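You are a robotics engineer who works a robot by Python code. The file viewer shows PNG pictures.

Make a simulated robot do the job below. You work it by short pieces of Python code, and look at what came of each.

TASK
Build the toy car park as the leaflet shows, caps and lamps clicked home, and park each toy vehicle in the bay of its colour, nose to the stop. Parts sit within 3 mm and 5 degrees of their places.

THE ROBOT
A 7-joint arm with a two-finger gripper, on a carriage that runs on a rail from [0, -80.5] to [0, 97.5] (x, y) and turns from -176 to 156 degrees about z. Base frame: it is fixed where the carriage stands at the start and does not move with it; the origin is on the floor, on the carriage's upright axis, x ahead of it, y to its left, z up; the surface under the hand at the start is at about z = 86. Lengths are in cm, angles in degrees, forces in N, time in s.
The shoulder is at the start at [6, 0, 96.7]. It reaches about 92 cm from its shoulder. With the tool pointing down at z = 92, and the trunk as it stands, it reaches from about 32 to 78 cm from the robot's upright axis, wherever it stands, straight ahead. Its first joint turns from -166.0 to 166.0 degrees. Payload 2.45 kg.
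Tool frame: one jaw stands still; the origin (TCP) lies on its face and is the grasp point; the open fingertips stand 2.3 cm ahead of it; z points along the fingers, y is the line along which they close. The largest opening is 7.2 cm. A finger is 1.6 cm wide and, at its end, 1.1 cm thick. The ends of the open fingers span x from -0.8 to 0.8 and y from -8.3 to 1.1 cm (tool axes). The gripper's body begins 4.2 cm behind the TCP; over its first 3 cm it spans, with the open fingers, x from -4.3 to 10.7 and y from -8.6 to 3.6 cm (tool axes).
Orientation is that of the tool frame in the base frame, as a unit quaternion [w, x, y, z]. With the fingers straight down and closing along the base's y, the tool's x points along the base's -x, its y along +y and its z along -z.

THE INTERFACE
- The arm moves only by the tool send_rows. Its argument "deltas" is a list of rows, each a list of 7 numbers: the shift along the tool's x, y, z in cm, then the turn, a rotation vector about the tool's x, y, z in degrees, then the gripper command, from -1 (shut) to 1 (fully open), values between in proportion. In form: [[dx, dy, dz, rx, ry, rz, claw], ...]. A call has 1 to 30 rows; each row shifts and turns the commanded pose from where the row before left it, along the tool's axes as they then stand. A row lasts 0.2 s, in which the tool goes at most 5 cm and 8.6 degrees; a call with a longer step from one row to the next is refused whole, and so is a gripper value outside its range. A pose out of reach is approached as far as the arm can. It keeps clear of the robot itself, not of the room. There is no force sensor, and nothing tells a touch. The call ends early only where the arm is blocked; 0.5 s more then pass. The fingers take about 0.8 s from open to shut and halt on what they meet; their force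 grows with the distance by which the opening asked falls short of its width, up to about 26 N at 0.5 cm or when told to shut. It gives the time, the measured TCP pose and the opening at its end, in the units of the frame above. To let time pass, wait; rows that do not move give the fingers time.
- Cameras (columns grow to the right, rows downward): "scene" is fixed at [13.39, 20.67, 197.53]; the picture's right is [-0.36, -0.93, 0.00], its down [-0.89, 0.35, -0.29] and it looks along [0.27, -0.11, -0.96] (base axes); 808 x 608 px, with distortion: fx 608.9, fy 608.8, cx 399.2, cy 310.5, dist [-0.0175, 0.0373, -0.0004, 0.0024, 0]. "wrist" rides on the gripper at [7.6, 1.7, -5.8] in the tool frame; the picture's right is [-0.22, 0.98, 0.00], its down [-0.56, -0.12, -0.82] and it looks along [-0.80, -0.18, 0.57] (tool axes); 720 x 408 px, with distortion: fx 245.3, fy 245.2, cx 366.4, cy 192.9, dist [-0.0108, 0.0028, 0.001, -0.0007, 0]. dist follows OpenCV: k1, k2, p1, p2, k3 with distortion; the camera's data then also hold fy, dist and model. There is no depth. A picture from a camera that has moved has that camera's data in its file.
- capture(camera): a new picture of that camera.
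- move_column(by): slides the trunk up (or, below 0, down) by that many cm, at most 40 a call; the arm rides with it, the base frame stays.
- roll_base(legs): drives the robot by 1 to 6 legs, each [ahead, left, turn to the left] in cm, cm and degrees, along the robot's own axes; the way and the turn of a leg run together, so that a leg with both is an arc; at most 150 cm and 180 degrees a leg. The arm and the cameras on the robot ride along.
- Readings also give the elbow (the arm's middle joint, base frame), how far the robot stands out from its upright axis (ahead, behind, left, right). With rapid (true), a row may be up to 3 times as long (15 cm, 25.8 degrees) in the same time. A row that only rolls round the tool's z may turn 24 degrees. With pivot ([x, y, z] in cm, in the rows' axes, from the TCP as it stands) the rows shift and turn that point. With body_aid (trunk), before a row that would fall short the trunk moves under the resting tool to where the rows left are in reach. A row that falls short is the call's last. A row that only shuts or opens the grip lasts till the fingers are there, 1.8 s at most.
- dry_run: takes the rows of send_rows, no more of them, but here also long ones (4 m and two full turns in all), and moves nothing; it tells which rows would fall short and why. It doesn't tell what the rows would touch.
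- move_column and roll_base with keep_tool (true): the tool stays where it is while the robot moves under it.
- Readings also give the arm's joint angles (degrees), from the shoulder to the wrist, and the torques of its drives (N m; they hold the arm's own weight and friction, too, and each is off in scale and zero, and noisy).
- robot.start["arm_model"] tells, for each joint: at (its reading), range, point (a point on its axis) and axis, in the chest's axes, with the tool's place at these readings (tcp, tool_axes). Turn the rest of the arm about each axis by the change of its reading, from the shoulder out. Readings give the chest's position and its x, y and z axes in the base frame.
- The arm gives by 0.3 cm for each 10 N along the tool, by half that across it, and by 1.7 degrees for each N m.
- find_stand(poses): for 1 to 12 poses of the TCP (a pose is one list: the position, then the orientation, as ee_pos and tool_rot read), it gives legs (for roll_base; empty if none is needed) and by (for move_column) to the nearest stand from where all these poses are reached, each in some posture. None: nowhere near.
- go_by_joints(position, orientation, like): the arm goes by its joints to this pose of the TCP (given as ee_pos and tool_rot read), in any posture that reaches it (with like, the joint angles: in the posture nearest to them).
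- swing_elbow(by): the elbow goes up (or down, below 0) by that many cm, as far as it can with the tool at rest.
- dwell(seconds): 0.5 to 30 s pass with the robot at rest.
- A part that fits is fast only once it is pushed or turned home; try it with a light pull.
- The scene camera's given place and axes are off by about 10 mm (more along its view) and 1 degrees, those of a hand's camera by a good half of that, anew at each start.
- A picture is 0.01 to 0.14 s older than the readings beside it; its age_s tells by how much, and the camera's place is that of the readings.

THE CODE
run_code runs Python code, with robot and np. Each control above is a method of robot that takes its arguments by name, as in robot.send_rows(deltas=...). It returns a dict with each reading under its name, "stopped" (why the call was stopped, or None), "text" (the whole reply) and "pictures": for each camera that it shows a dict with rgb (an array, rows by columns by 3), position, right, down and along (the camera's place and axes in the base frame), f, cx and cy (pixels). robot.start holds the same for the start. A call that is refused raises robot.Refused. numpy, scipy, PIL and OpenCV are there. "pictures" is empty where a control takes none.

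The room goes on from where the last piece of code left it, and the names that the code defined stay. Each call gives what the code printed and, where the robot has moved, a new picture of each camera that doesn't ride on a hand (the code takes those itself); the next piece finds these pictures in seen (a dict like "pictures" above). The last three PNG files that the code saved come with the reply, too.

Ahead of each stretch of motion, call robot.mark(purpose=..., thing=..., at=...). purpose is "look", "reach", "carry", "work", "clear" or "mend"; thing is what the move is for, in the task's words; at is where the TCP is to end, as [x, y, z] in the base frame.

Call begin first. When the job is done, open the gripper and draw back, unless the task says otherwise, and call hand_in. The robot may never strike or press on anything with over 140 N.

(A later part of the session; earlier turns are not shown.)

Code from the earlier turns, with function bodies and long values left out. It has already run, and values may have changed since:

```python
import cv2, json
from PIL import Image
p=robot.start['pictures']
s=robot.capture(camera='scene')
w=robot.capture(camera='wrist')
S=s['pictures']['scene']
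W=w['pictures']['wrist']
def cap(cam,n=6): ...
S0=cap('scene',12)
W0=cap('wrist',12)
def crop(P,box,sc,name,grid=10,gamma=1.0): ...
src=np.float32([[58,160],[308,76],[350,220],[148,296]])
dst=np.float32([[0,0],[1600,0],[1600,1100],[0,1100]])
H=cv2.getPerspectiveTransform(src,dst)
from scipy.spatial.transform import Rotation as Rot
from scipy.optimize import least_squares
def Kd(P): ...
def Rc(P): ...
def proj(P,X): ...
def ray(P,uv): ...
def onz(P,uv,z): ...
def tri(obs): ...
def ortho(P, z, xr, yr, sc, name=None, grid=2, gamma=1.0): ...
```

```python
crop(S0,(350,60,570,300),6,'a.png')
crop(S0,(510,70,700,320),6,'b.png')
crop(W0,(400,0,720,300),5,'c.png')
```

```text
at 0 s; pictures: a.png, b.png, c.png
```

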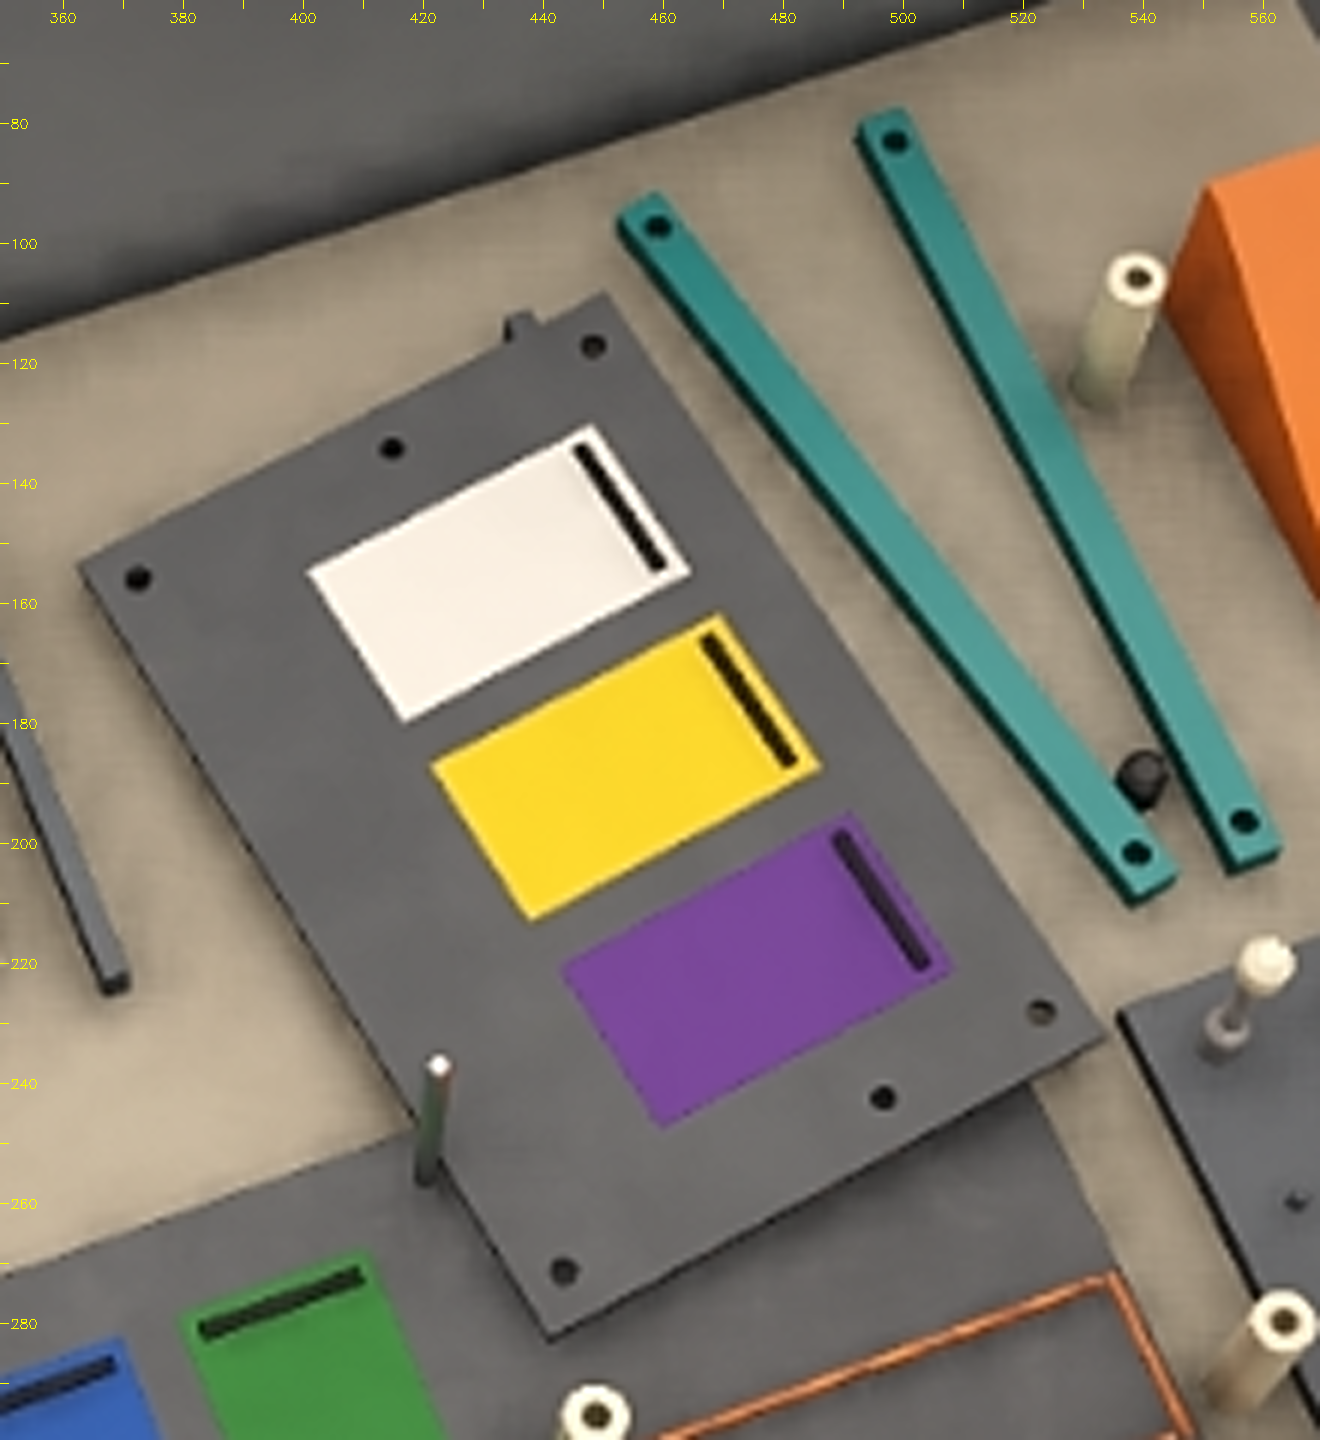

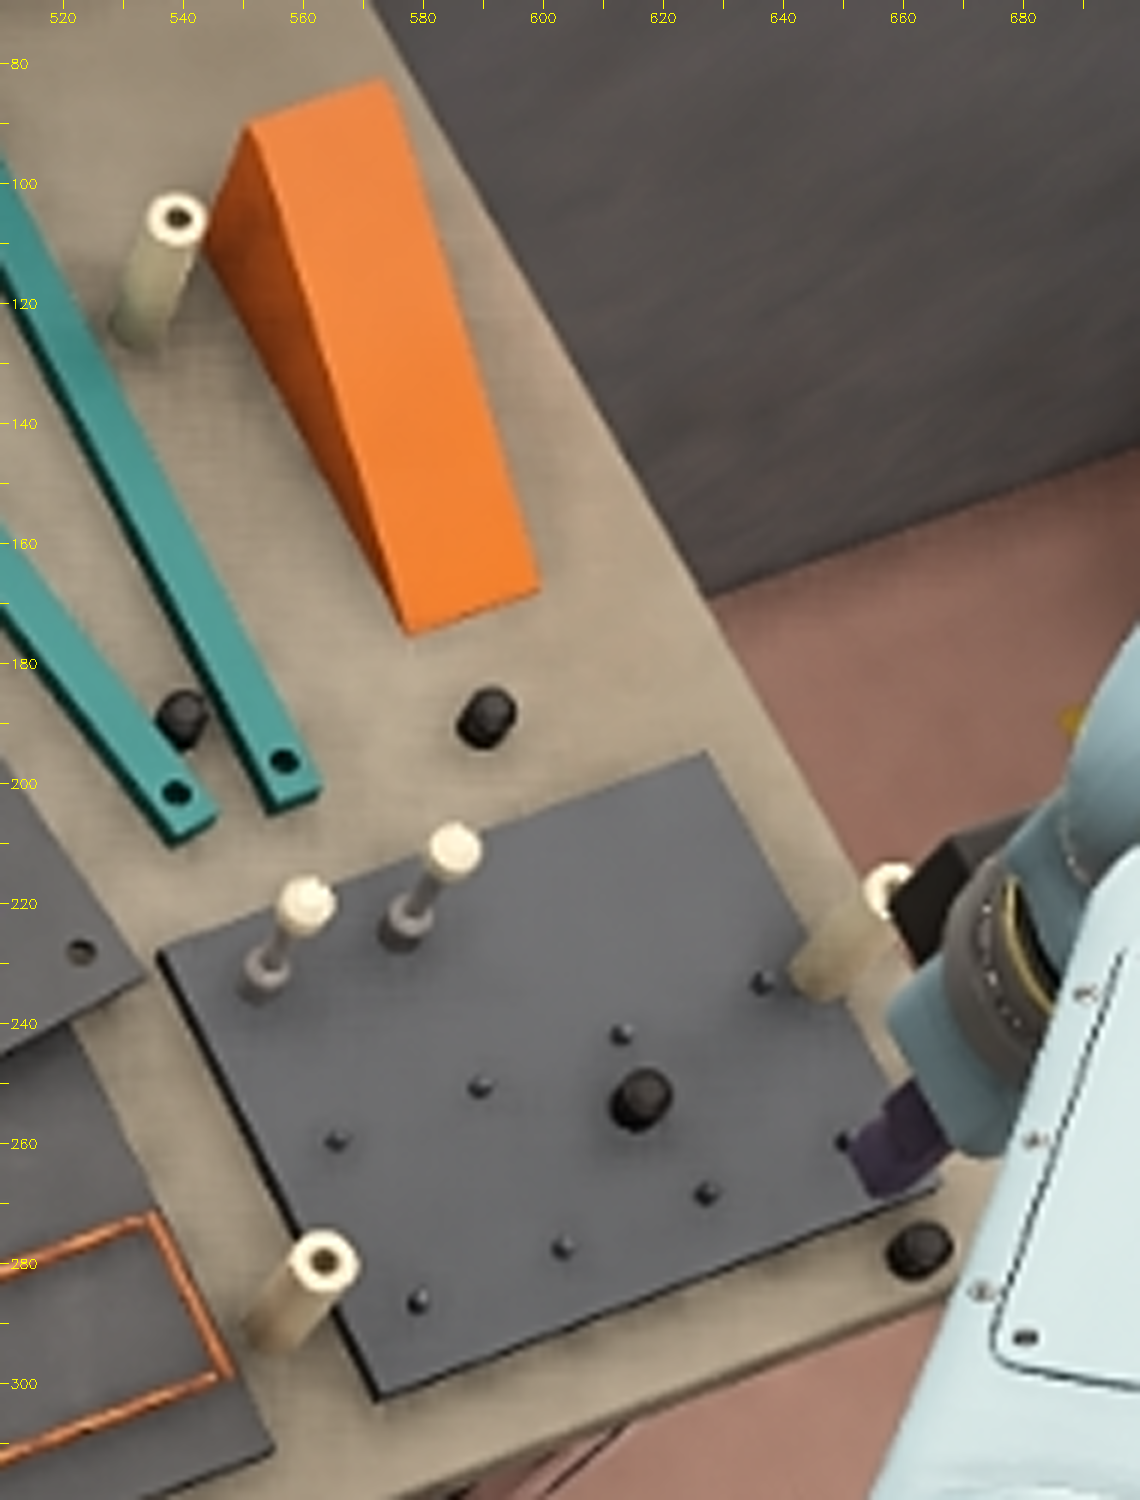

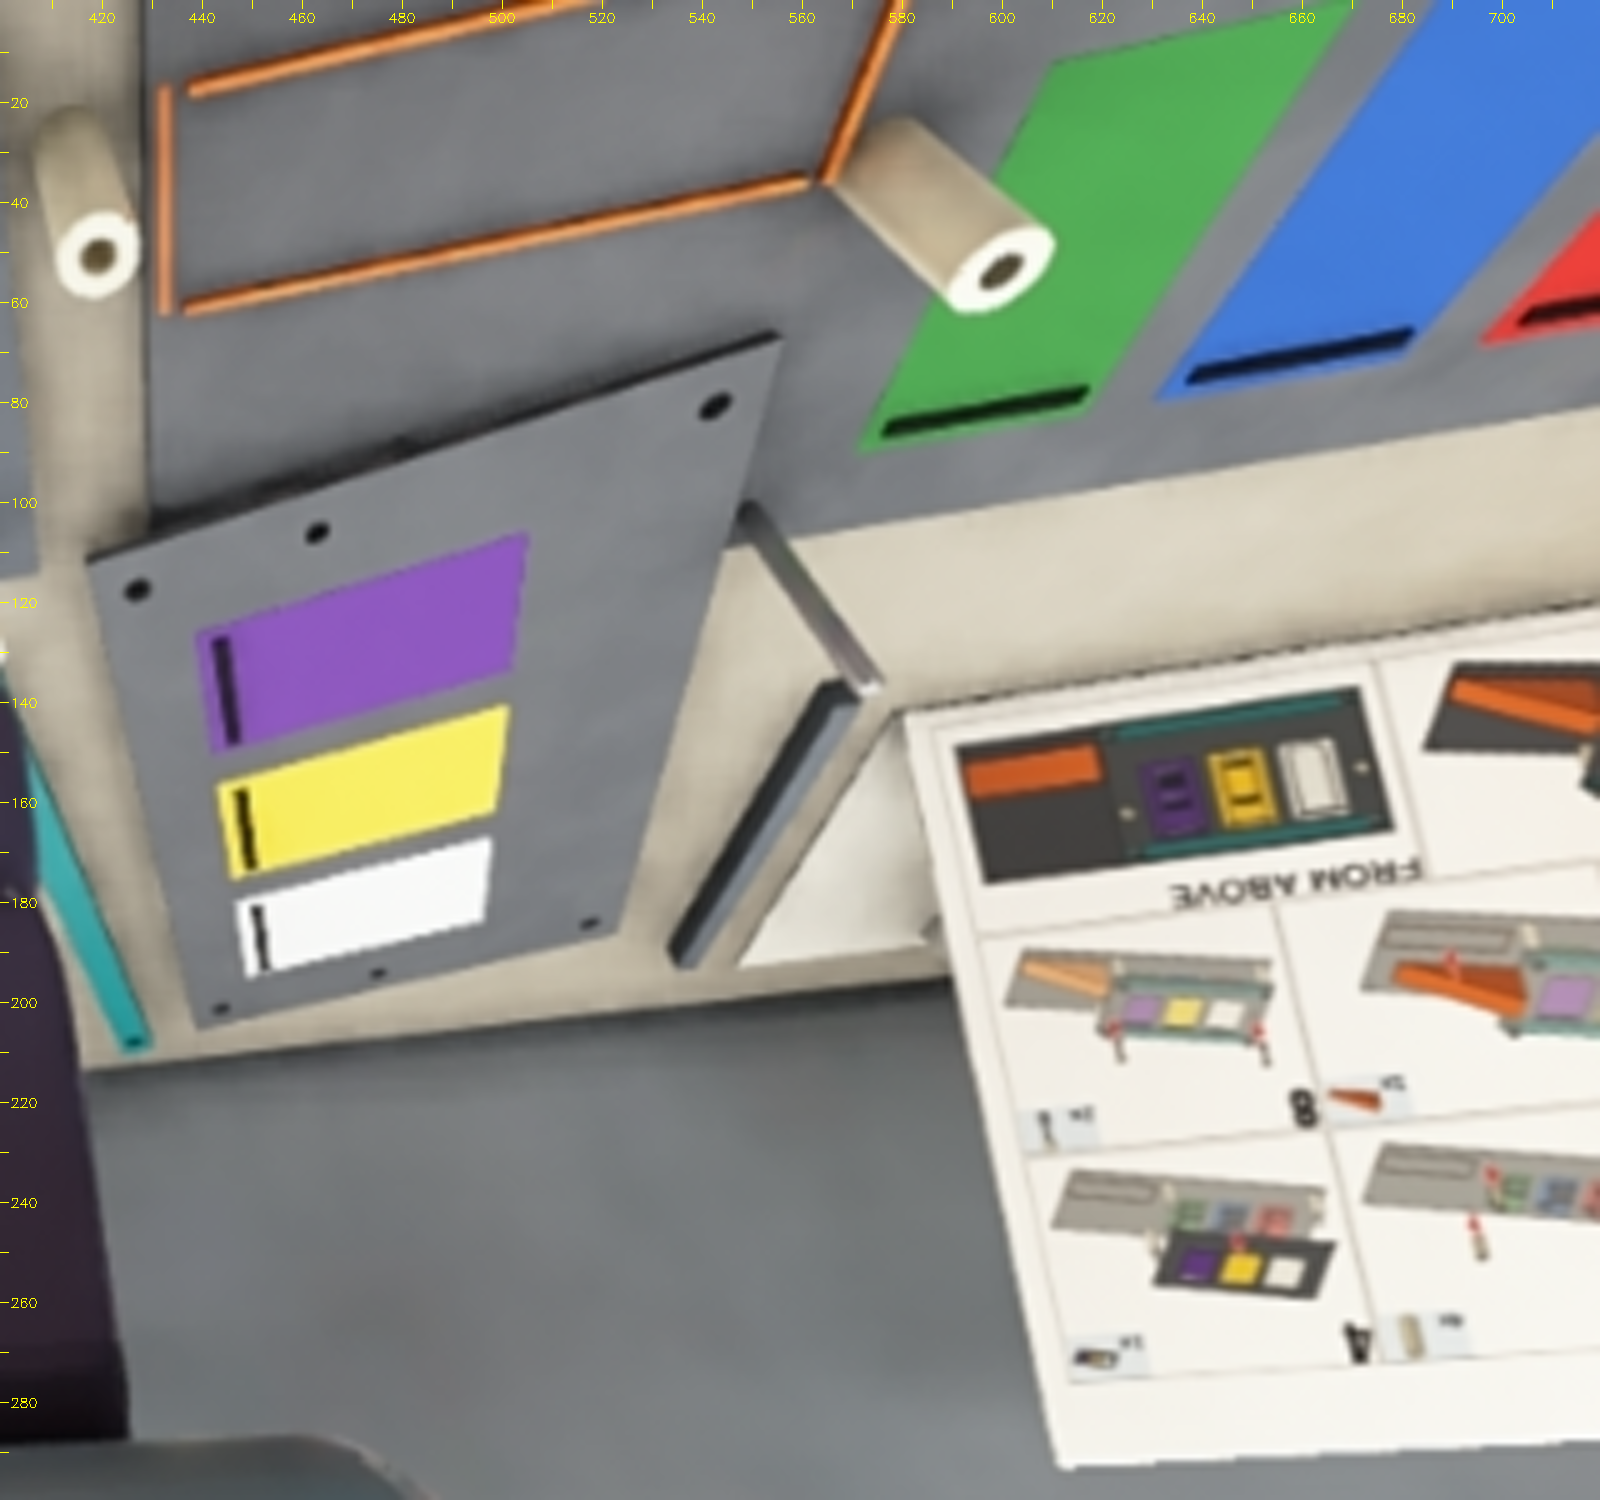

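```python
def px(box0,sc): return lambda X,Y:np.array([box0[0]+X/sc-0.5,box0[1]+Y/sc-0.5])
sa=px((350,60),6); sb=px((510,70),6); wc=px((400,0),5); wd=px((200,0),4); se=px((250,220),5)
M0={
'dh_NL':(sa(564,1272),wc(715,406)), # deck hole near-left
'dh_NM':(sa(883,1098),wc(317,533)),
'dh_NR':(sa(1041,1012),wc(138,590)),
'dh_FL':(sa(138,579),wc(590,923)),
'dh_FM':(sa(392,448),wc(378,973)),
'dh_FR':(sa(593,346),wc(221,1009)),
'dc_NL':(sa(551,1336),wc(783,338)),
'dc_NR':(sa(1107,1036),wc(87,565)),
'dc_FL':(sa(78,565),wc(617,932)),
'dc_FR':(sa(606,291),wc(197,1029)),
'rodtop_FR':(sa(439,1065),wc(868,687)),
'green_FL':(se(648,292),wc(1090,412)),
'green_FR':(se(808,240),wc(859,453)),
'green_NR':(se(911,496),wc(1053,63)),
'blue_FR':(se(601,313),wc(1153,402)),
'red_FR':(se(392,387),wc(1479,346)),
'sl1':(se(996,380),wc(1001,271)),
'sl2':(sb(324,1261),wc(97,256)),
'pin1':(sb(419,1300),wd(726,126)),
'pin2':(sb(563,1247),wd(575,164)),
'pin3':(sb(708,1191),wd(431,197)),
'pin5':(sb(338,1138),wd(752,297)),
'lamp2':(sb(456,848),wd(653,544)),
'ramp_NL':(sb(410,636),wd(595,613)),
'ramp_NR':(sb(541,591),wd(503,625)),
'ramp_FL':(sb(249,124),wd(663,868)),
'ramp_FR':(sb(386,77),wd(581,879)),
'hold_FL':(sb(163,950),wd(831,458)),
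'hold_FR':(sb(706,749),wd(407,534)),
'hold_NL':(sb(381,1395),wd(789,16)),
'rail1_F':(sa(658,226),wc(134,1042)),
'leaf_BR':(np.array([349.5,220.5]),wc(904,713)),
'leaf_TR':(np.array([307.7,75.5]),wc(1058,1468)),
'bar_N':(sa(114,974),wc(853,699)),
'bar_F':(np.array([339.2,144.5]),wc(687,968)),
'capH':(sb(645,1094),wd(487,305)),
'capN':(sb(926,1245),wd(210,108)),
'capM':(sb(492,711),wd(554,574)),
}
for k,(a,b) in M0.items():
    X,r=tri([(S0,a),(W0,b)]); print(k,X,r)
```

```text
dh_NL [49.38 -2.54 86.37] [array([ 0. , -0.4]), array([ 0.1, -0.3])]
dh_NM [ 51.2  -14.62  86.73] [array([ 0.2, -1. ]), array([ 0.3, -0.8])]
dh_NR [ 52.09 -20.72  86.94] [array([ 0.4, -1.2]), array([ 0.5, -1. ])]
dh_FL [78.55  1.32 86.02] [array([ 0.3, -0.7]), array([ 0.5, -0.8])]
dh_FM [79.95 -8.74 86.51] [array([ 0.5, -1. ]), array([ 0.8, -1.1])]
dh_FR [ 80.95 -16.74  86.95] [array([ 0.7, -1. ]), array([ 1.1, -1.2])]
dc_NL [47.43 -1.27 86.38] [array([ 0. , -0.1]), array([ 0. , -0.1])]
dc_NR [ 50.57 -22.43  86.94] [array([ 0.6, -1.5]), array([ 0.7, -1.2])]
dc_FL [79.95  3.03 85.83] [array([ 0.3, -0.8]), array([ 0.5, -0.8])]
dc_FR [ 82.84 -18.    86.95] [array([ 0.6, -0.8]), array([ 0.9, -1.1])]
rodtop_FR [54.29  0.18 94.76] [array([ 0.1, -0.5]), array([ 0.2, -0.4])]
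green_FL [52.55  9.69 86.08] [array([-0. ,  0.7]), array([-0.1,  0.5])]
green_FR [52.52  3.   86.01] [array([ 0. , -0.2]), array([ 0. , -0.2])]
green_NR [41.32  3.18 85.77] [array([0. , 0.5]), array([-0. ,  0.3])]
blue_FR [52.63 11.61 85.9 ] [array([ 0. , -0.1]), array([ 0. , -0.1])]
red_FR [52.61 20.22 86.02] [array([0. , 0.2]), array([-0. ,  0.1])]
sl1 [42.8  -0.41 92.15] [array([-0. , -0.2]), array([ 0. , -0.1])]
sl2 [ 38.53 -22.01  90.35] [array([ 0.1, -0.8]), array([ 0.1, -0.4])]
pin1 [ 37.49 -26.58  84.6 ] [array([ 0. , -0.5]), array([ 0.1, -0.3])]
pin2 [ 37.74 -32.26  83.87] [array([ 0.2, -1.4]), array([ 0.3, -0.9])]
pin3 [ 38.01 -38.21  82.92] [array([ 0.5, -1.6]), array([ 0.6, -1.1])]
pin5 [ 43.61 -26.55  85.01] [array([ 0.3, -1.3]), array([ 0.4, -0.9])]
lamp2 [ 49.47 -31.81  91.7 ] [array([ 1.3, -1.9]), array([ 1.4, -1.6])]
ramp_NL [ 59.68 -37.43  84.63] [array([ 1.5, -1.6]), array([ 1.8, -1.7])]
ramp_NR [ 59.72 -42.73  84.32] [array([ 2. , -1.6]), array([ 2.3, -1.9])]
ramp_FL [ 76.36 -37.28  91.63] [array([ 1.3, -1. ]), array([ 1.8, -1.4])]
ramp_FR [ 76.35 -42.58  91.67] [array([ 1.9, -1.2]), array([ 2.6, -1.8])]
hold_FL [ 51.84 -24.04  85.21] [array([ 0.6, -1.6]), array([ 0.8, -1.3])]
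hold_FR [ 51.97 -44.97  84.87] [array([ 2.2, -1.7]), array([ 2.3, -1.8])]
hold_NL [ 34.86 -24.01  84.34] [array([0. , 0.5]), array([-0. ,  0.2])]
rail1_F [ 85.46 -21.25  85.71] [array([ 0.7, -0.9]), array([ 1.2, -1.3])]
leaf_BR [66.77 10.73 85.32] [array([ 0.1, -0.6]), array([ 0.2, -0.5])]
leaf_TR [ 81.58  10.58 112.02] [array([ 0.4, -0.7]), array([ 0.6, -0.8])]
bar_N [64.52  7.45 86.28] [array([-0. ,  0.2]), array([-0.1,  0.1])]
bar_F [83.22  6.99 86.58] [array([ 0.1, -0.3]), array([ 0.2, -0.4])]
capH [ 41.43 -36.88  85.15] [array([ 1.1, -2.2]), array([ 1.1, -1.6])]
capN [ 34.69 -47.2   77.73] [array([ 1. , -2.4]), array([ 1. , -1.7])]
capM [ 55.84 -38.51  85.25] [array([ 1.7, -1.8]), array([ 1.9, -1.8])]
at 0 s; pictures: none, as the robot has not moved
```

```python
AM=robot.start['arm_model']
q0=np.array(AM['at']); AX=np.array(AM['axis']); AX/=np.linalg.norm(AX,axis=1)[:,None]; PT=np.array(AM['point']); RNG=np.array(AM['range'])
T0p=np.array(AM['tcp']); T0R=np.array(AM['tool_axes']).T
def fk(q,full=False):
    R=np.eye(3);t=np.zeros(3);pts=[];axs=[]
    for i in range(7):
        pts.append(R@PT[i]+t); axs.append(R@AX[i])
        Ri=Rot.from_rotvec(AX[i]*np.radians(q[i]-q0[i])).as_matrix(); ti=PT[i]-Ri@PT[i]
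        t=R@ti+t; R=R@Ri
    if full: return R@T0p+t,R@T0R,np.array(pts),np.array(axs)
    return R@T0p+t,R@T0R
def ik(p,R,qi,chest,w3=0.02,it=60):
    q=np.array(qi,float); p=np.array(p)-chest
    for k in range(it):
        pp,RR,pts,axs=fk(q,True)
        e=np.r_[p-pp,20*Rot.from_matrix(R@RR.T).as_rotvec()]
        J=np.array([np.r_[np.cross(axs[i],pp-pts[i]),20*axs[i]] for i in range(7)]).T
        Jp=J.T@np.linalg.inv(J@J.T+0.5*np.eye(6))
        n=np.zeros(7); n[2]=-w3*np.radians(q[2])
        dq=Jp@e+(np.eye(7)-Jp@J)@n
        m=np.abs(dq).max()
        if m>0.2: dq*=0.2/m
        q+=np.degrees(dq)
        if np.linalg.norm(e)<1e-3 and k>3: break
    return q,np.linalg.norm(e)
RD=np.diag([-1.,1,-1])
def Rz(a): return Rot.from_euler('z',a,degrees=True).as_matrix()
def Ry(a): return Rot.from_euler('y',a,degrees=True).as_matrix()
def Rx(a): return Rot.from_euler('x',a,degrees=True).as_matrix()
def down(yaw,pitch=0,roll=0): return Rz(yaw)@RD@Ry(pitch)@Rx(roll)
def q2R(q): return Rot.from_quat([q[1],q[2],q[3],q[0]]).as_matrix()
def R2q(R): x=Rot.from_matrix(R).as_quat(); return [x[3],x[0],x[1],x[2]]
def follow(seq,qi,chest,n=12):
    q=np.array(qi,float); out=[]
    for a,b in zip(seq[:-1],seq[1:]):
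        for s in np.linspace(0,1,n)[1:]:
            v=np.array(a)*(1-s)+np.array(b)*s
            q,e=ik(v[:3],down(*v[3:]),q,chest,it=15)
        out.append((b,q.round(0),round(e,2)))
    return out
for by in (10,15,25):
    ch=np.array([0,by,96.8]); print('base y',by)
    st=[29.75,-27+by,117.6,0]
    for o in follow([st,[40,55,89,-8],[47,17,89,0],[57,35,89,-164],[47,25,89,0],[57,51,89,173],[47,8,89,0]],q0,ch): print(o)
r=robot.dry_run(deltas=[[-10,60,20,0,0,8,1]]); print(r)
```

```text
base y 10
([40, 55, 89, -8], array([-35.,  44.,  29.,  90., -42.,  62.,  64.]), np.float64(0.0))
([47, 17, 89, 0], array([  9.,  26.,  23., 122., -28.,  41.,  16.]), np.float64(0.0))
([57, 35, 89, -164], array([-39.,  42., -20.,  89.,   1.,  61., 160.]), np.float64(0.0))
([47, 25, 89, 0], array([ -3.,  28.,  22., 118., -28.,  43.,  25.]), np.float64(0.0))
([57, 51, 89, 173], array([ -22.,   58.,   38.,   63.,  -57.,   82., -138.]), np.float64(0.0))
([47, 8, 89, 0], array([  0.,  24.,  -3., 123.,  -8.,  38., -15.]), np.float64(0.0))
base y 15
([40, 55, 89, -8], array([-30.,  39.,  29.,  99., -39.,  56.,  63.]), np.float64(0.0))
([47, 17, 89, 0], array([ 15.,  26.,  22., 123., -27.,  40.,   9.]), np.float64(0.0))
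([57, 35, 89, -164], array([-35.,  40., -21.,  94.,   2.,  58., 156.]), np.float64(0.0))
([47, 25, 89, 0], array([  3.,  27.,  22., 121., -27.,  41.,  19.]), np.float64(0.0))
([57, 51, 89, 173], array([ -15.,   54.,   40.,   73.,  -56.,   76., -137.]), np.float64(0.0))
([47, 8, 89, 0], array([  7.,  25.,  -3., 122.,  -8.,  39., -22.]), np.float64(0.0))
base y 25
([40, 55, 89, -8], array([-21.,  31.,  27., 114., -34.,  46.,  58.]), np.float64(0.0))
([47, 17, 89, 0], array([ 26.,  26.,  19., 121., -25.,  40.,  -7.]), np.float64(0.0))
([57, 35, 89, -164], array([-27.,  37., -23., 100.,   5.,  54., 145.]), np.float64(0.0))
([47, 25, 89, 0], array([ 16.,  25.,  20., 123., -26.,  40.,   5.]), np.float64(0.0))
([57, 51, 89, 173], array([  -2.,   48.,   42.,   88.,  -55.,   68., -138.]), np.float64(0.0))
([47, 8, 89, 0], array([ 20.,  28.,  -3., 116.,  -8.,  42., -36.]), np.float64(0.0))
{'stopped': None, 'text': 'every row is in reach', 'every row is in reach': '', 'pictures': {}}
at 0 s; pictures: scene
```

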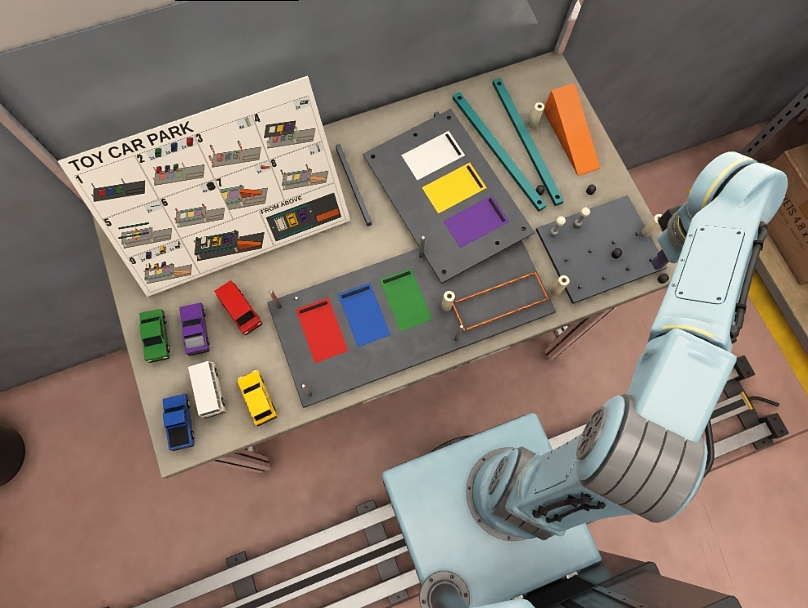

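```python
LOG=[]; VIEWS={}
LAST=robot.start
CMD=np.array([29.75,-27.04,117.62,0,0,0,1.0])
def g_of(w): return float(np.clip(2*w/7.2-1,-1,1))
def mkrows(wps,start=None,win=3):
    # wps: list of (7-vector with None = keep, v cm/s, w deg/s)
    cur=np.array(CMD if start is None else start,float); st=cur.copy()
    ts=[0];vs=[cur.copy()]
    for wp in wps:
        tgt=np.array([cur[i] if (i>=len(wp[0]) or wp[0][i] is None) else wp[0][i] for i in range(7)],float)
        v=wp[1] if len(wp)>1 else 20; w=wp[2] if len(wp)>2 else 40
        d=np.linalg.norm(tgt[:3]-cur[:3])
        ss=np.linspace(0,1,9); Rs=[down(*(cur[3:6]*(1-s)+tgt[3:6]*s)) for s in ss]
        ang=sum(np.degrees(Rot.from_matrix(a.T@b).magnitude()) for a,b in zip(Rs[:-1],Rs[1:]))
        T=max(d/v,ang/w,wp[3] if len(wp)>3 else 0.01)
        ts.append(ts[-1]+T); vs.append(tgt); cur=tgt
    ts=np.array(ts);vs=np.array(vs)
    n=max(1,int(np.ceil(ts[-1]/0.2-1e-6))); ts*=n*0.2/ts[-1]
    W=(win-1)*0.2
    out=[]
    for k in range(1,n+win):
        tt=k*0.2-(np.linspace(0,W,21) if W>0 else np.zeros(1))
        out.append([np.interp(tt,ts,vs[:,i]).mean() for i in range(7)])
    out=np.array(out); rows=[]; prev=st
    for o in out:
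        Rp=down(*prev[3:6]); Rn=down(*o[3:6])
        rows.append([*(Rp.T@(o[:3]-prev[:3])),*np.degrees(Rot.from_matrix(Rp.T@Rn).as_rotvec()),float(np.clip(o[6],-1,1))]); prev=o
    return [[float(x) for x in r] for r in rows],out
def state(r=None):
    r=r or LAST
    return np.array(r['ee_pos']),q2R(r['tool_rot'])
def report(r):
    p,R=state(r); e=np.degrees(Rot.from_matrix(R@down(*CMD[3:6]).T).as_rotvec())
    print('t',r['t'],'pos',p,'err',p-CMD[:3],'roterr',e,'w',r['gripper_width'],'stopped',r['stopped'],'\n  q',r['joint angles'],'tau',r['joint torques'])
def go(wps,win=3,dry=False,quiet=False,**kw):
    global CMD,LAST
    rows,out=mkrows(wps,win=win)
    if dry:
        print(len(rows),'rows', robot.dry_run(deltas=rows[:30])['text']); return rows,out
    for i in range(0,len(rows),30):
        r=robot.send_rows(deltas=rows[i:i+30],**kw); LAST=r; CMD=out[min(i+29,len(rows)-1)].copy(); LOG.append((CMD.copy(),{k:v for k,v in r.items() if k!='pictures'}))
        if r['stopped']: print('STOPPED',r['text']); break
    if not quiet: report(r)
    return r
def grip(g,n=1):
    global CMD,LAST
    r=robot.send_rows(deltas=[[0,0,0,0,0,0,g]]*n); LAST=r; CMD[6]=g; LOG.append((CMD.copy(),{k:v for k,v in r.items() if k!='pictures'})); report(r); return r
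def view(name,n=6):
    P=cap('wrist',n); P['tcp'],P['R']=state(); P['cmd']=CMD.copy(); P['w']=LAST['gripper_width']; VIEWS[name]=P; return P
W0['tcp'],W0['R']=state(robot.start); W0['cmd']=CMD.copy(); VIEWS['w0']=W0
robot.mark(purpose='reach',thing='blue toy vehicle',at=[29.75,-12,117.6])
r=robot.roll_base(legs=[[0,15,0]]); LAST=r; print(r['text'])
CMD[:3]=r['ee_pos']
W1=view('w1'); crop(W1,(0,0,720,300),2.5,'a.png',20)
print(W1['position'],W1['along'])
```

```text
t: 1.6
ee_pos: [29.82, -12.0, 117.52]
tool_rot: [0.0, 0.0, 1.0, 0.0]
gripper_width: 7.18
joint angles: [47.7, -0.7, -1.0, 100.2, -29.3, 96.4, -77.9]
joint torques: [-0.46, -9.35, -0.57, -8.74, -0.19, -0.12, -0.04]
elbow: [8.28, 12.59, 137.26]
trunk travel left (down, up): [-45.0, 14.0]
robot x, y, heading: [0.03, 15.08, -0.1]
stands out: [35.6, 22.8, 103.5, 116.5]
chest position: [0.03, 15.06, 96.66]
chest axes: [[1.0, 0.0, 0.0], [0.0, 1.0, -0.0001], [0.0, 0.0001, 1.0]]
[ 22.18 -10.15 123.28] [ 0.8  -0.18 -0.57]
at 2 s; pictures: scene, a.png
```

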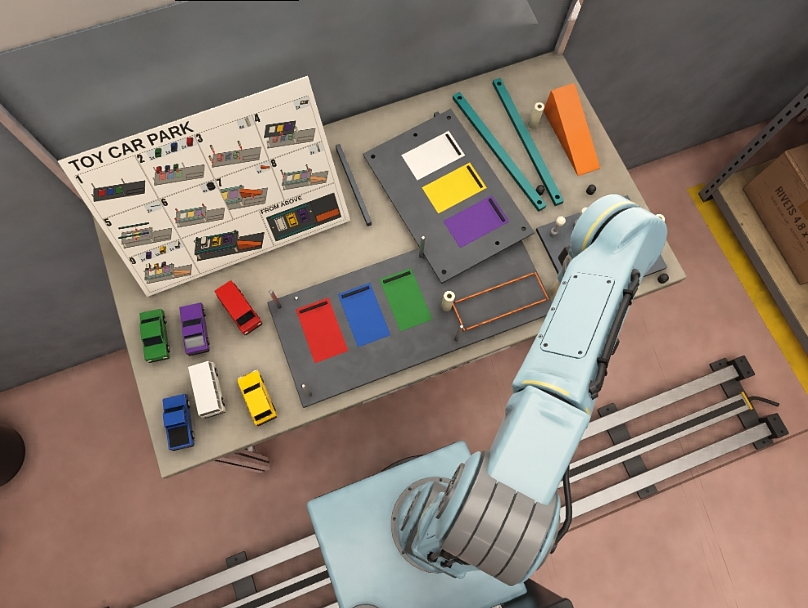

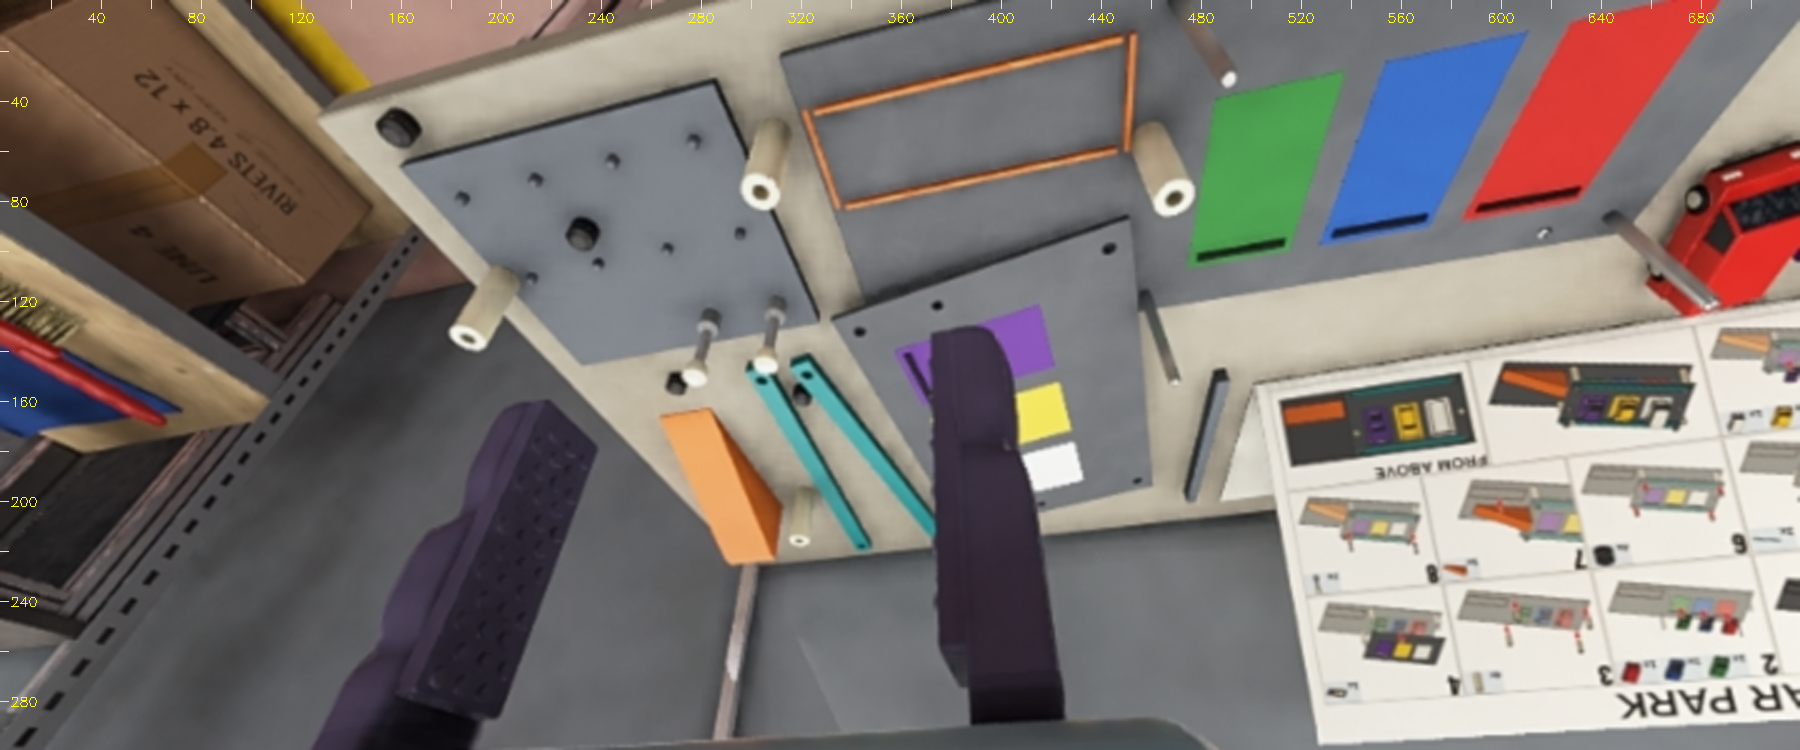

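```python
CMD[:3]=[29.77,-11.98,117.57]
robot.mark(purpose='reach',thing='blue toy vehicle',at=[39,55.2,99])
r=go([([35,17,109,-3,0,0,0.85],22)])
print(r['pictures'].keys())
W2=view('w2'); crop(W2,(0,0,720,300),2.5,'a.png',20)
r=go([([39,55.2,99,-7,0,0,0.65],22)])
W3=view('w3'); crop(W3,(0,0,720,408),2.5,'b.png',20)
```

```text
t 4.7 pos [ 35.05  16.98 108.87] err [ 0.05 -0.02 -0.13] roterr [-0.23 -0.11  0.14] w 6.71 stopped None 
  q [27.9, -9.2, 27.5, 123.3, -17.0, 76.5, -21.2] tau [-0.72, -4.48, -1.5, -8.37, -0.21, -0.13, -0.03]
dict_keys([])
t 7.5 pos [39.   55.23 99.03] err [0.   0.03 0.03] roterr [ 0.1  -0.24 -0.11] w 5.91 stopped None 
  q [-21.8, 33.7, 43.3, 93.7, -46.1, 73.9, 58.4] tau [-0.26, -18.67, 3.85, -7.1, -0.01, -0.03, 0.04]
at 7 s; pictures: scene, a.png, b.png
```

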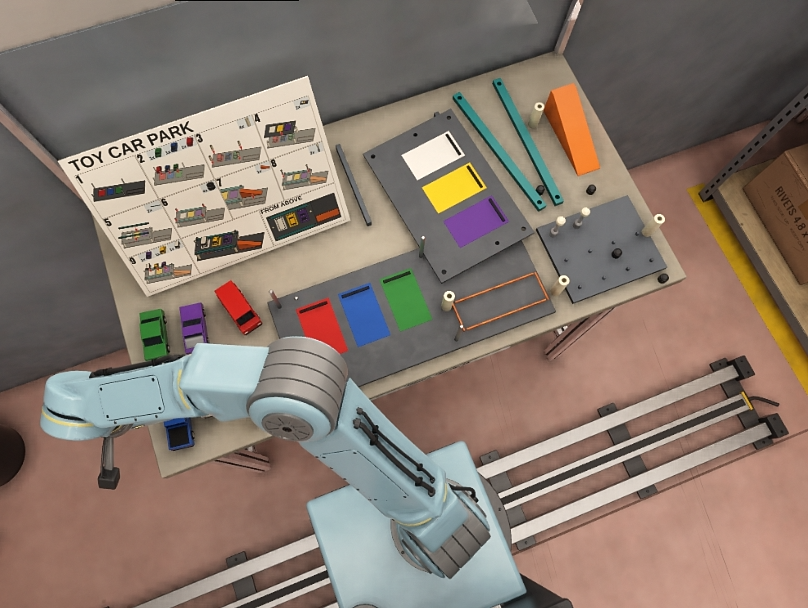

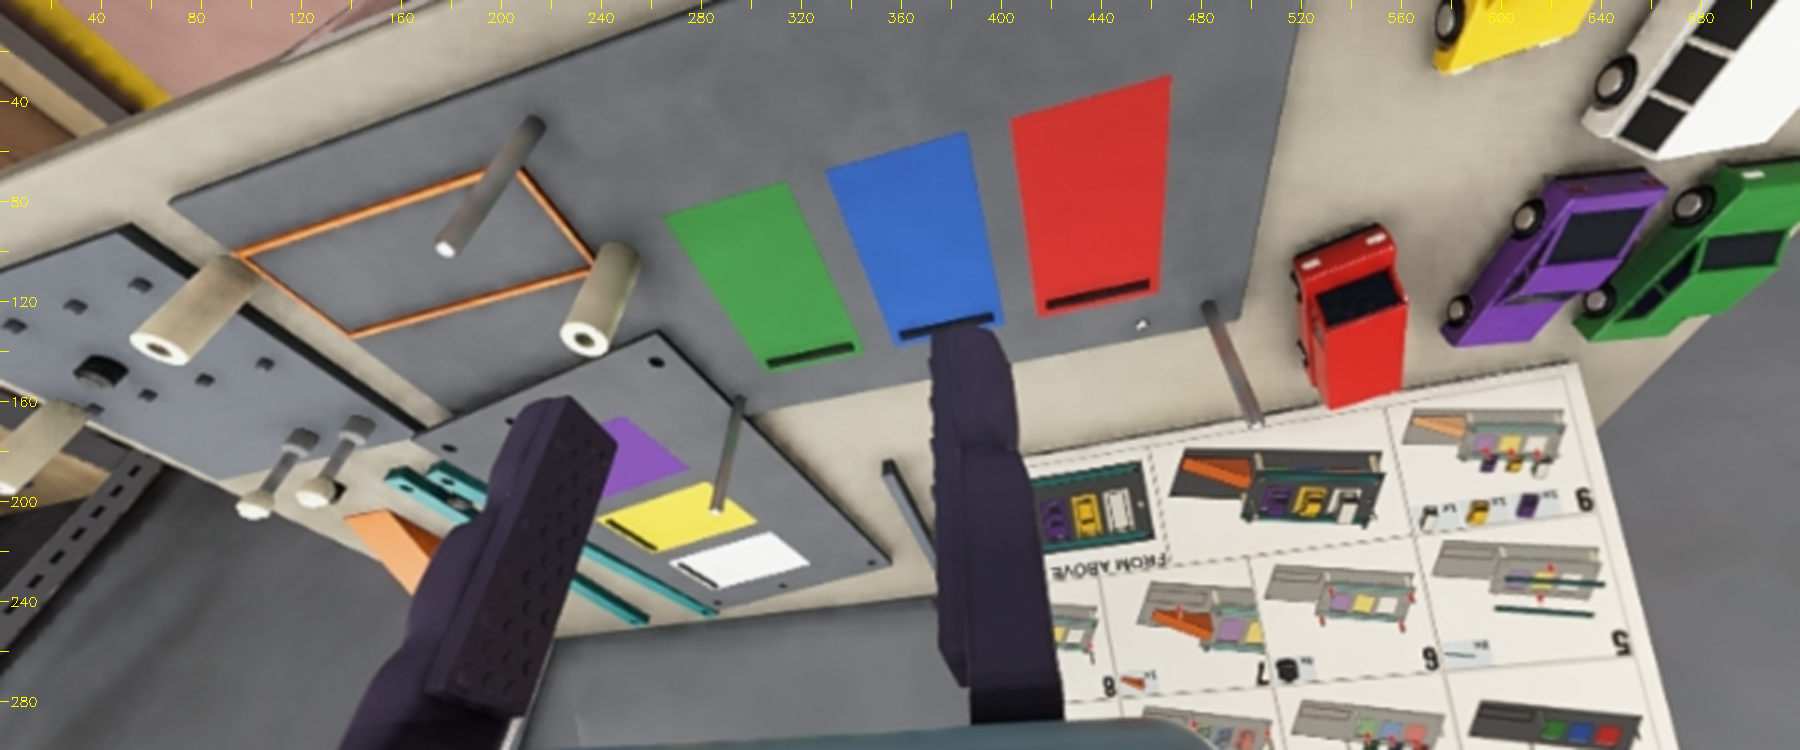

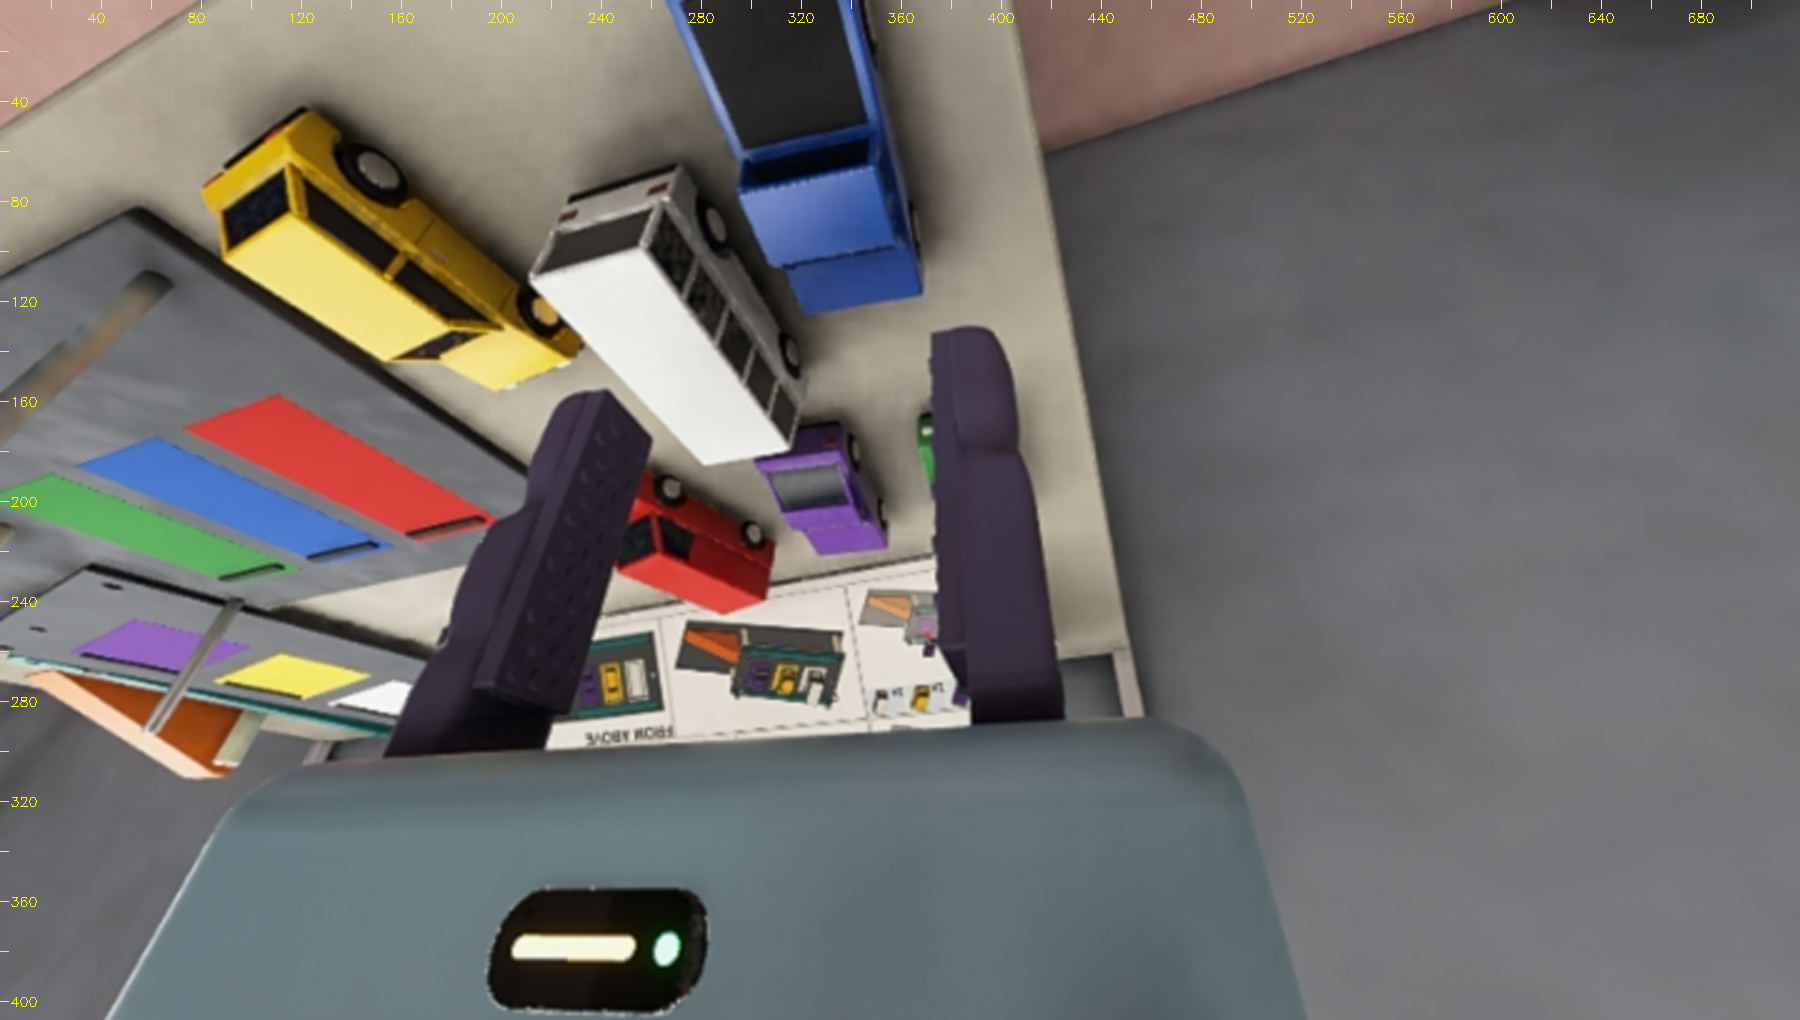

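```python
S1=cap('scene',12)
f=px((0,0),2.5)
OBS={}
def add(name,v,uv): OBS.setdefault(name,{})[v]=np.array(uv,float)
for k,(a,b) in M0.items(): add(k,'S',a); add(k,'w0',b)
for k,uv in {'red_FL':se(228,446),'red_NL':se(325,716),'red_NR':se(490,654),'blue_FL':se(439,371),'blue_NL':se(541,637),'blue_NR':se(702,574),'green_NL':se(753,557),'stud':se(232,390),'rodtop_NR':se(1057,533),'rodtop_FL':se(105,357),'base_NR':se(1530,458),'base_FL':se(87,413)}.items(): add(k,'S',uv)
for k,uv in {'dh_NL':(1109,248),'dh_NM':(937,306),'dh_NR':(860,331),'dh_FL':(1137,481),'dc_NL':(1130,218),'dc_NR':(832,320),'dc_FL':(1153,486),'green_FL':(1290,250),'green_FR':(1189,267),'green_NR':(1215,99),'green_NL':(1344,70),'blue_FR':(1319,245),'blue_FL':(1431,225),'blue_NR':(1385,61),'blue_NL':(1530,31),'red_FR':(1461,220),'red_FL':(1583,199),'sl1':(1174,198),'sl2':(761,192),'rodtop_NR':(1229,78),'rodtop_FR':(1175,381),'stud':(1544,233),'ramp_NL':(711,408),'ramp_NR':(660,416),'ramp_FL':(777,559),'ramp_FR':(730,565),'hold_FR':(583,366),'lamp2':(694,378),'leaf_BR':(1255,383),'leaf_TR':(1319,745)}.items(): add(k,'w1',f(*uv))
for k,uv in {'dh_NL':(656,362),'dh_NR':(449,448),'dh_FL':(873,561),'dh_FM':(784,585),'dc_FL':(892,564),'green_FL':(865,354),'green_FR':(766,373),'green_NR':(662,215),'green_NL':(785,180),'blue_FR':(897,348),'blue_NR':(825,170),'blue_NL':(965,131),'red_FR':(1038,319),'red_FL':(1159,293),'red_NR':(1011,119),'red_NL':(1171,74),'sl1':(584,339),'sl2':(158,348),'rodtop_NR':(445,249),'rodtop_FR':(716,510),'stud':(1142,324),'base_FL':(1240,320),'base_NR':(170,204),'ramp_NL':(388,510),'ramp_NR':(343,517)}.items(): add(k,'w2',f(*uv))
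for k,uv in {'red_NL':(278,394),'red_NR':(183,428),'blue_NL':(157,437),'blue_NR':(75,466),'green_NL':(53,474),'red_FR':(415,541),'blue_FL':(396,546),'blue_FR':(324,564),'green_FL':(301,569),'dh_NL':(113,586),'dh_NM':(38,629),'rodtop_FL':(149,732)}.items(): add(k,'w3',f(*uv))
# nominal hand camera in tool frame
Rt0=[];pt0=[]
for v in VIEWS.values():
    Rt0.append(v['R'].T@Rc(v)); pt0.append(v['R'].T@(v['position']-v['tcp']))
print(np.array(pt0)); RT0=Rot.from_matrix(Rt0).mean().as_matrix(); PT0=np.array([7.6,1.7,-5.8]); print(RT0.T,[np.degrees(Rot.from_matrix(r@RT0.T).as_rotvec()) for r in Rt0])
```

```text
[[ 7.51  1.74 -5.79]
 [ 7.64  1.85 -5.76]
 [ 7.71  1.76 -5.85]
 [ 7.52  1.74 -5.8 ]]
[[-0.22  0.98  0.  ]
 [-0.56 -0.12 -0.82]
 [-0.8  -0.18  0.57]] [array([-0.01, -0.04,  0.13]), array([-0.01, -0.03,  0.08]), array([-0.07,  0.04,  0.08]), array([ 0.08,  0.03, -0.29])]
at 7 s; pictures: none, as the robot has not moved
```

```python
from scipy.sparse import lil_matrix
PT0=np.array([7.6,1.75,-5.8])
CAL={'S':np.zeros(6),'H':np.zeros(6),'V':{}}
def prior_pose(v):
    # blend of tool reading and camera-derived reading
    R2=Rc(v)@RT0.T; p2=v['position']-R2@PT0
    R=Rot.from_matrix([v['R'],R2]).mean().as_matrix(); p=(v['tcp']+p2)/2
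    return p,R
def toolpose(name,dv=None):
    v=VIEWS[name]
    if 'pp' not in v: v['pp']=prior_pose(v)
    p,R=v['pp']; dv=CAL['V'].get(name,np.zeros(6)) if dv is None else dv
    return p+dv[:3],Rot.from_rotvec(np.radians(dv[3:])).as_matrix()@R
def mkcam(base,pos,R):
    P={k:base[k] for k in('f','fy','cx','cy','dist','rgb','f32') if k in base}; P['position']=pos; P['right'],P['down'],P['along']=R.T; return P
def handcam(base,p,R,h=None):
    h=CAL['H'] if h is None else h
    return mkcam(base,p+R@(PT0+h[:3]),R@Rot.from_rotvec(np.radians(h[3:])).as_matrix()@RT0)
def scam(base=None,s=None):
    s=CAL['S'] if s is None else s
    return mkcam(base or S0,S0['position']+s[:3],Rot.from_rotvec(np.radians(s[3:])).as_matrix()@Rc(S0))
def cam(name):
    if name=='S': return scam(S0)
    if name in SCENES: return scam(SCENES[name])
    return handcam(VIEWS[name],*toolpose(name))
def tcam(name): return handcam(VIEWS[name],np.zeros(3),np.eye(3))  # camera in tool frame
SCENES={'S':S0,'S1':S1}
PTS={}; SIG={}
FLAT=[c+'_'+k for c in('red','blue','green') for k in('FL','FR','NL','NR')]
EXTRA=[]
def BA(verbose=True,sig0=0.5):
    names=[k for k in OBS if len(OBS[k])>=2]; vs=[v for v in VIEWS if any(v in OBS[k] for k in names)]
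    for k in names:
        if k not in PTS: PTS[k]=tri([(cam(v),uv) for v,uv in OBS[k].items()])[0]
    x0=np.r_[CAL['S'],CAL['H'],np.concatenate([CAL['V'].get(v,np.zeros(6)) for v in vs]),np.concatenate([PTS[k] for k in names])]
    nv=len(vs); idx={k:i for i,k in enumerate(names)}
    per={}
    for k in names:
        for v,uv in OBS[k].items(): per.setdefault(v,[]).append((idx[k],uv,SIG.get((k,v),sig0),k))
    per={v:(np.array([a[0] for a in l]),np.array([a[1] for a in l]),np.array([a[2] for a in l]),[a[3] for a in l]) for v,l in per.items()}
    fl=[idx[k] for k in FLAT if k in idx]
    def res(x,show=False):
        s=x[:6];h=x[6:12];dv=x[12:12+6*nv].reshape(-1,6);X=x[12+6*nv:].reshape(-1,3); out=[]
        for v,(ii,uv,sg,ks) in per.items():
            P=scam(S0,s) if v in SCENES else handcam(VIEWS[v],*toolpose(v,dv[vs.index(v)]),h)
            e=proj(P,X[ii])-uv; n=np.linalg.norm(e/sg[:,None],axis=1)
            wgt=np.sqrt(2*4*(np.sqrt(1+n**2/4)-1))/np.maximum(n,1e-9); wgt[n<1e-4]=1
            out.append((e/sg[:,None]*wgt[:,None]).ravel())
            if show: print(v,len(ii),'rms %.2f'%np.sqrt((e**2).mean()),[(k,ee.round(1)) for k,ee,nn in zip(ks,e,n) if nn>3], '' if v in SCENES else dv[vs.index(v)])
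        out+= [s/np.array([1,1,1.5,1,1,1]),h/np.array([.5,.5,.5,.6,.6,.6]),(dv/np.array([.05,.05,.05,.1,.1,.1])).ravel(),(X[fl,2]-X[fl,2].mean())/0.01]
        for fn in EXTRA: out.append(fn(s,h,{k:X[i] for k,i in idx.items()}))
        return np.concatenate(out)
    sol=least_squares(res,x0,method='lm'); x=sol.x
    CAL['S']=x[:6];CAL['H']=x[6:12]
    for i,v in enumerate(vs): CAL['V'][v]=x[12+6*i:18+6*i]
    for k,i in idx.items(): PTS[k]=x[12+6*nv+3*i:15+6*nv+3*i]
    if verbose:
        res(x,True); C=np.linalg.inv(sol.jac.T@sol.jac); sd=np.sqrt(np.diag(C))
        print('S',CAL['S'],sd[:6]);print('H',CAL['H'],sd[6:12])
BA()
for k,v in PTS.items(): print(k,v)
```

```text
S 50 rms 4.79 [('rodtop_FL', array([28.7, 38.3]))] 
w0 38 rms 0.18 [] [-0.01  0.04 -0.01 -0.01 -0.01  0.01]
w1 30 rms 0.25 [] [ 0.   -0.02  0.04  0.   -0.03 -0.02]
w2 25 rms 0.23 [] [ 0.02 -0.04 -0.02  0.01  0.01  0.02]
w3 12 rms 0.29 [] [-0.01  0.02  0.    0.    0.03 -0.01]
S [-0.2   0.46  0.29 -0.67  0.23  0.12] [0.57 0.51 0.52 0.15 0.25 0.1 ]
H [ 0.01 -0.14  0.05 -0.1  -0.07 -0.15] [0.45 0.45 0.47 0.09 0.17 0.1 ]
dh_NL [48.48 -3.14 87.49]
dh_NM [ 50.11 -15.01  88.2 ]
dh_NR [ 50.95 -20.94  88.49]
dh_FL [77.48  0.83 86.87]
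dh_FM [78.85 -9.11 87.48]
dh_FR [ 79.91 -17.03  87.92]
dc_NL [46.61 -1.89 87.41]
dc_NR [ 49.5  -22.6   88.48]
dc_FL [78.75  2.48 86.8 ]
dc_FR [ 81.8  -18.28  87.91]
rodtop_FR [53.49 -0.31 95.45]
green_FL [51.76  9.02 86.79]
green_FR [51.72  2.44 86.78]
green_NR [40.63  2.42 86.78]
blue_FR [51.84 10.93 86.78]
red_FR [51.75 19.37 86.78]
sl1 [42.12 -1.03 92.97]
sl2 [ 37.57 -22.18  92.24]
pin1 [ 36.42 -26.49  87.31]
pin2 [ 36.45 -31.69  87.3 ]
pin3 [ 36.45 -36.96  87.21]
pin5 [ 42.44 -26.52  87.25]
lamp2 [ 48.42 -31.73  93.25]
ramp_NL [ 58.65 -37.38  86.08]
ramp_NR [ 58.61 -42.51  86.  ]
ramp_FL [ 75.69 -37.47  92.43]
ramp_FR [ 75.74 -42.8   92.47]
hold_FL [ 50.7  -24.16  86.89]
hold_FR [ 50.95 -44.62  86.66]
hold_NL [ 33.98 -24.09  86.91]
rail1_F [ 84.42 -21.51  86.7 ]
leaf_BR [65.76 10.06 86.12]
leaf_TR [ 80.87  10.27 112.3 ]
bar_N [63.52  6.85 87.15]
bar_F [82.06  6.48 87.43]
capH [ 40.03 -36.12  88.27]
capN [ 32.45 -43.17  86.54]
capM [ 54.77 -38.36  86.87]
red_FL [51.72 26.11 86.78]
red_NL [40.59 26.05 86.78]
red_NR [40.61 19.5  86.78]
blue_FL [51.73 17.59 86.78]
blue_NL [40.6  17.53 86.78]
blue_NR [40.61 10.93 86.78]
green_NL [40.6   8.95 86.78]
stud [53.92 25.24 86.68]
rodtop_NR [35.43 -0.29 95.75]
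rodtop_FL [43.61 25.97 99.78]
base_NR [ 33.74 -20.28  86.64]
base_FL [54.96 30.69 86.76]
at 7 s; pictures: none, as the robot has not moved
```

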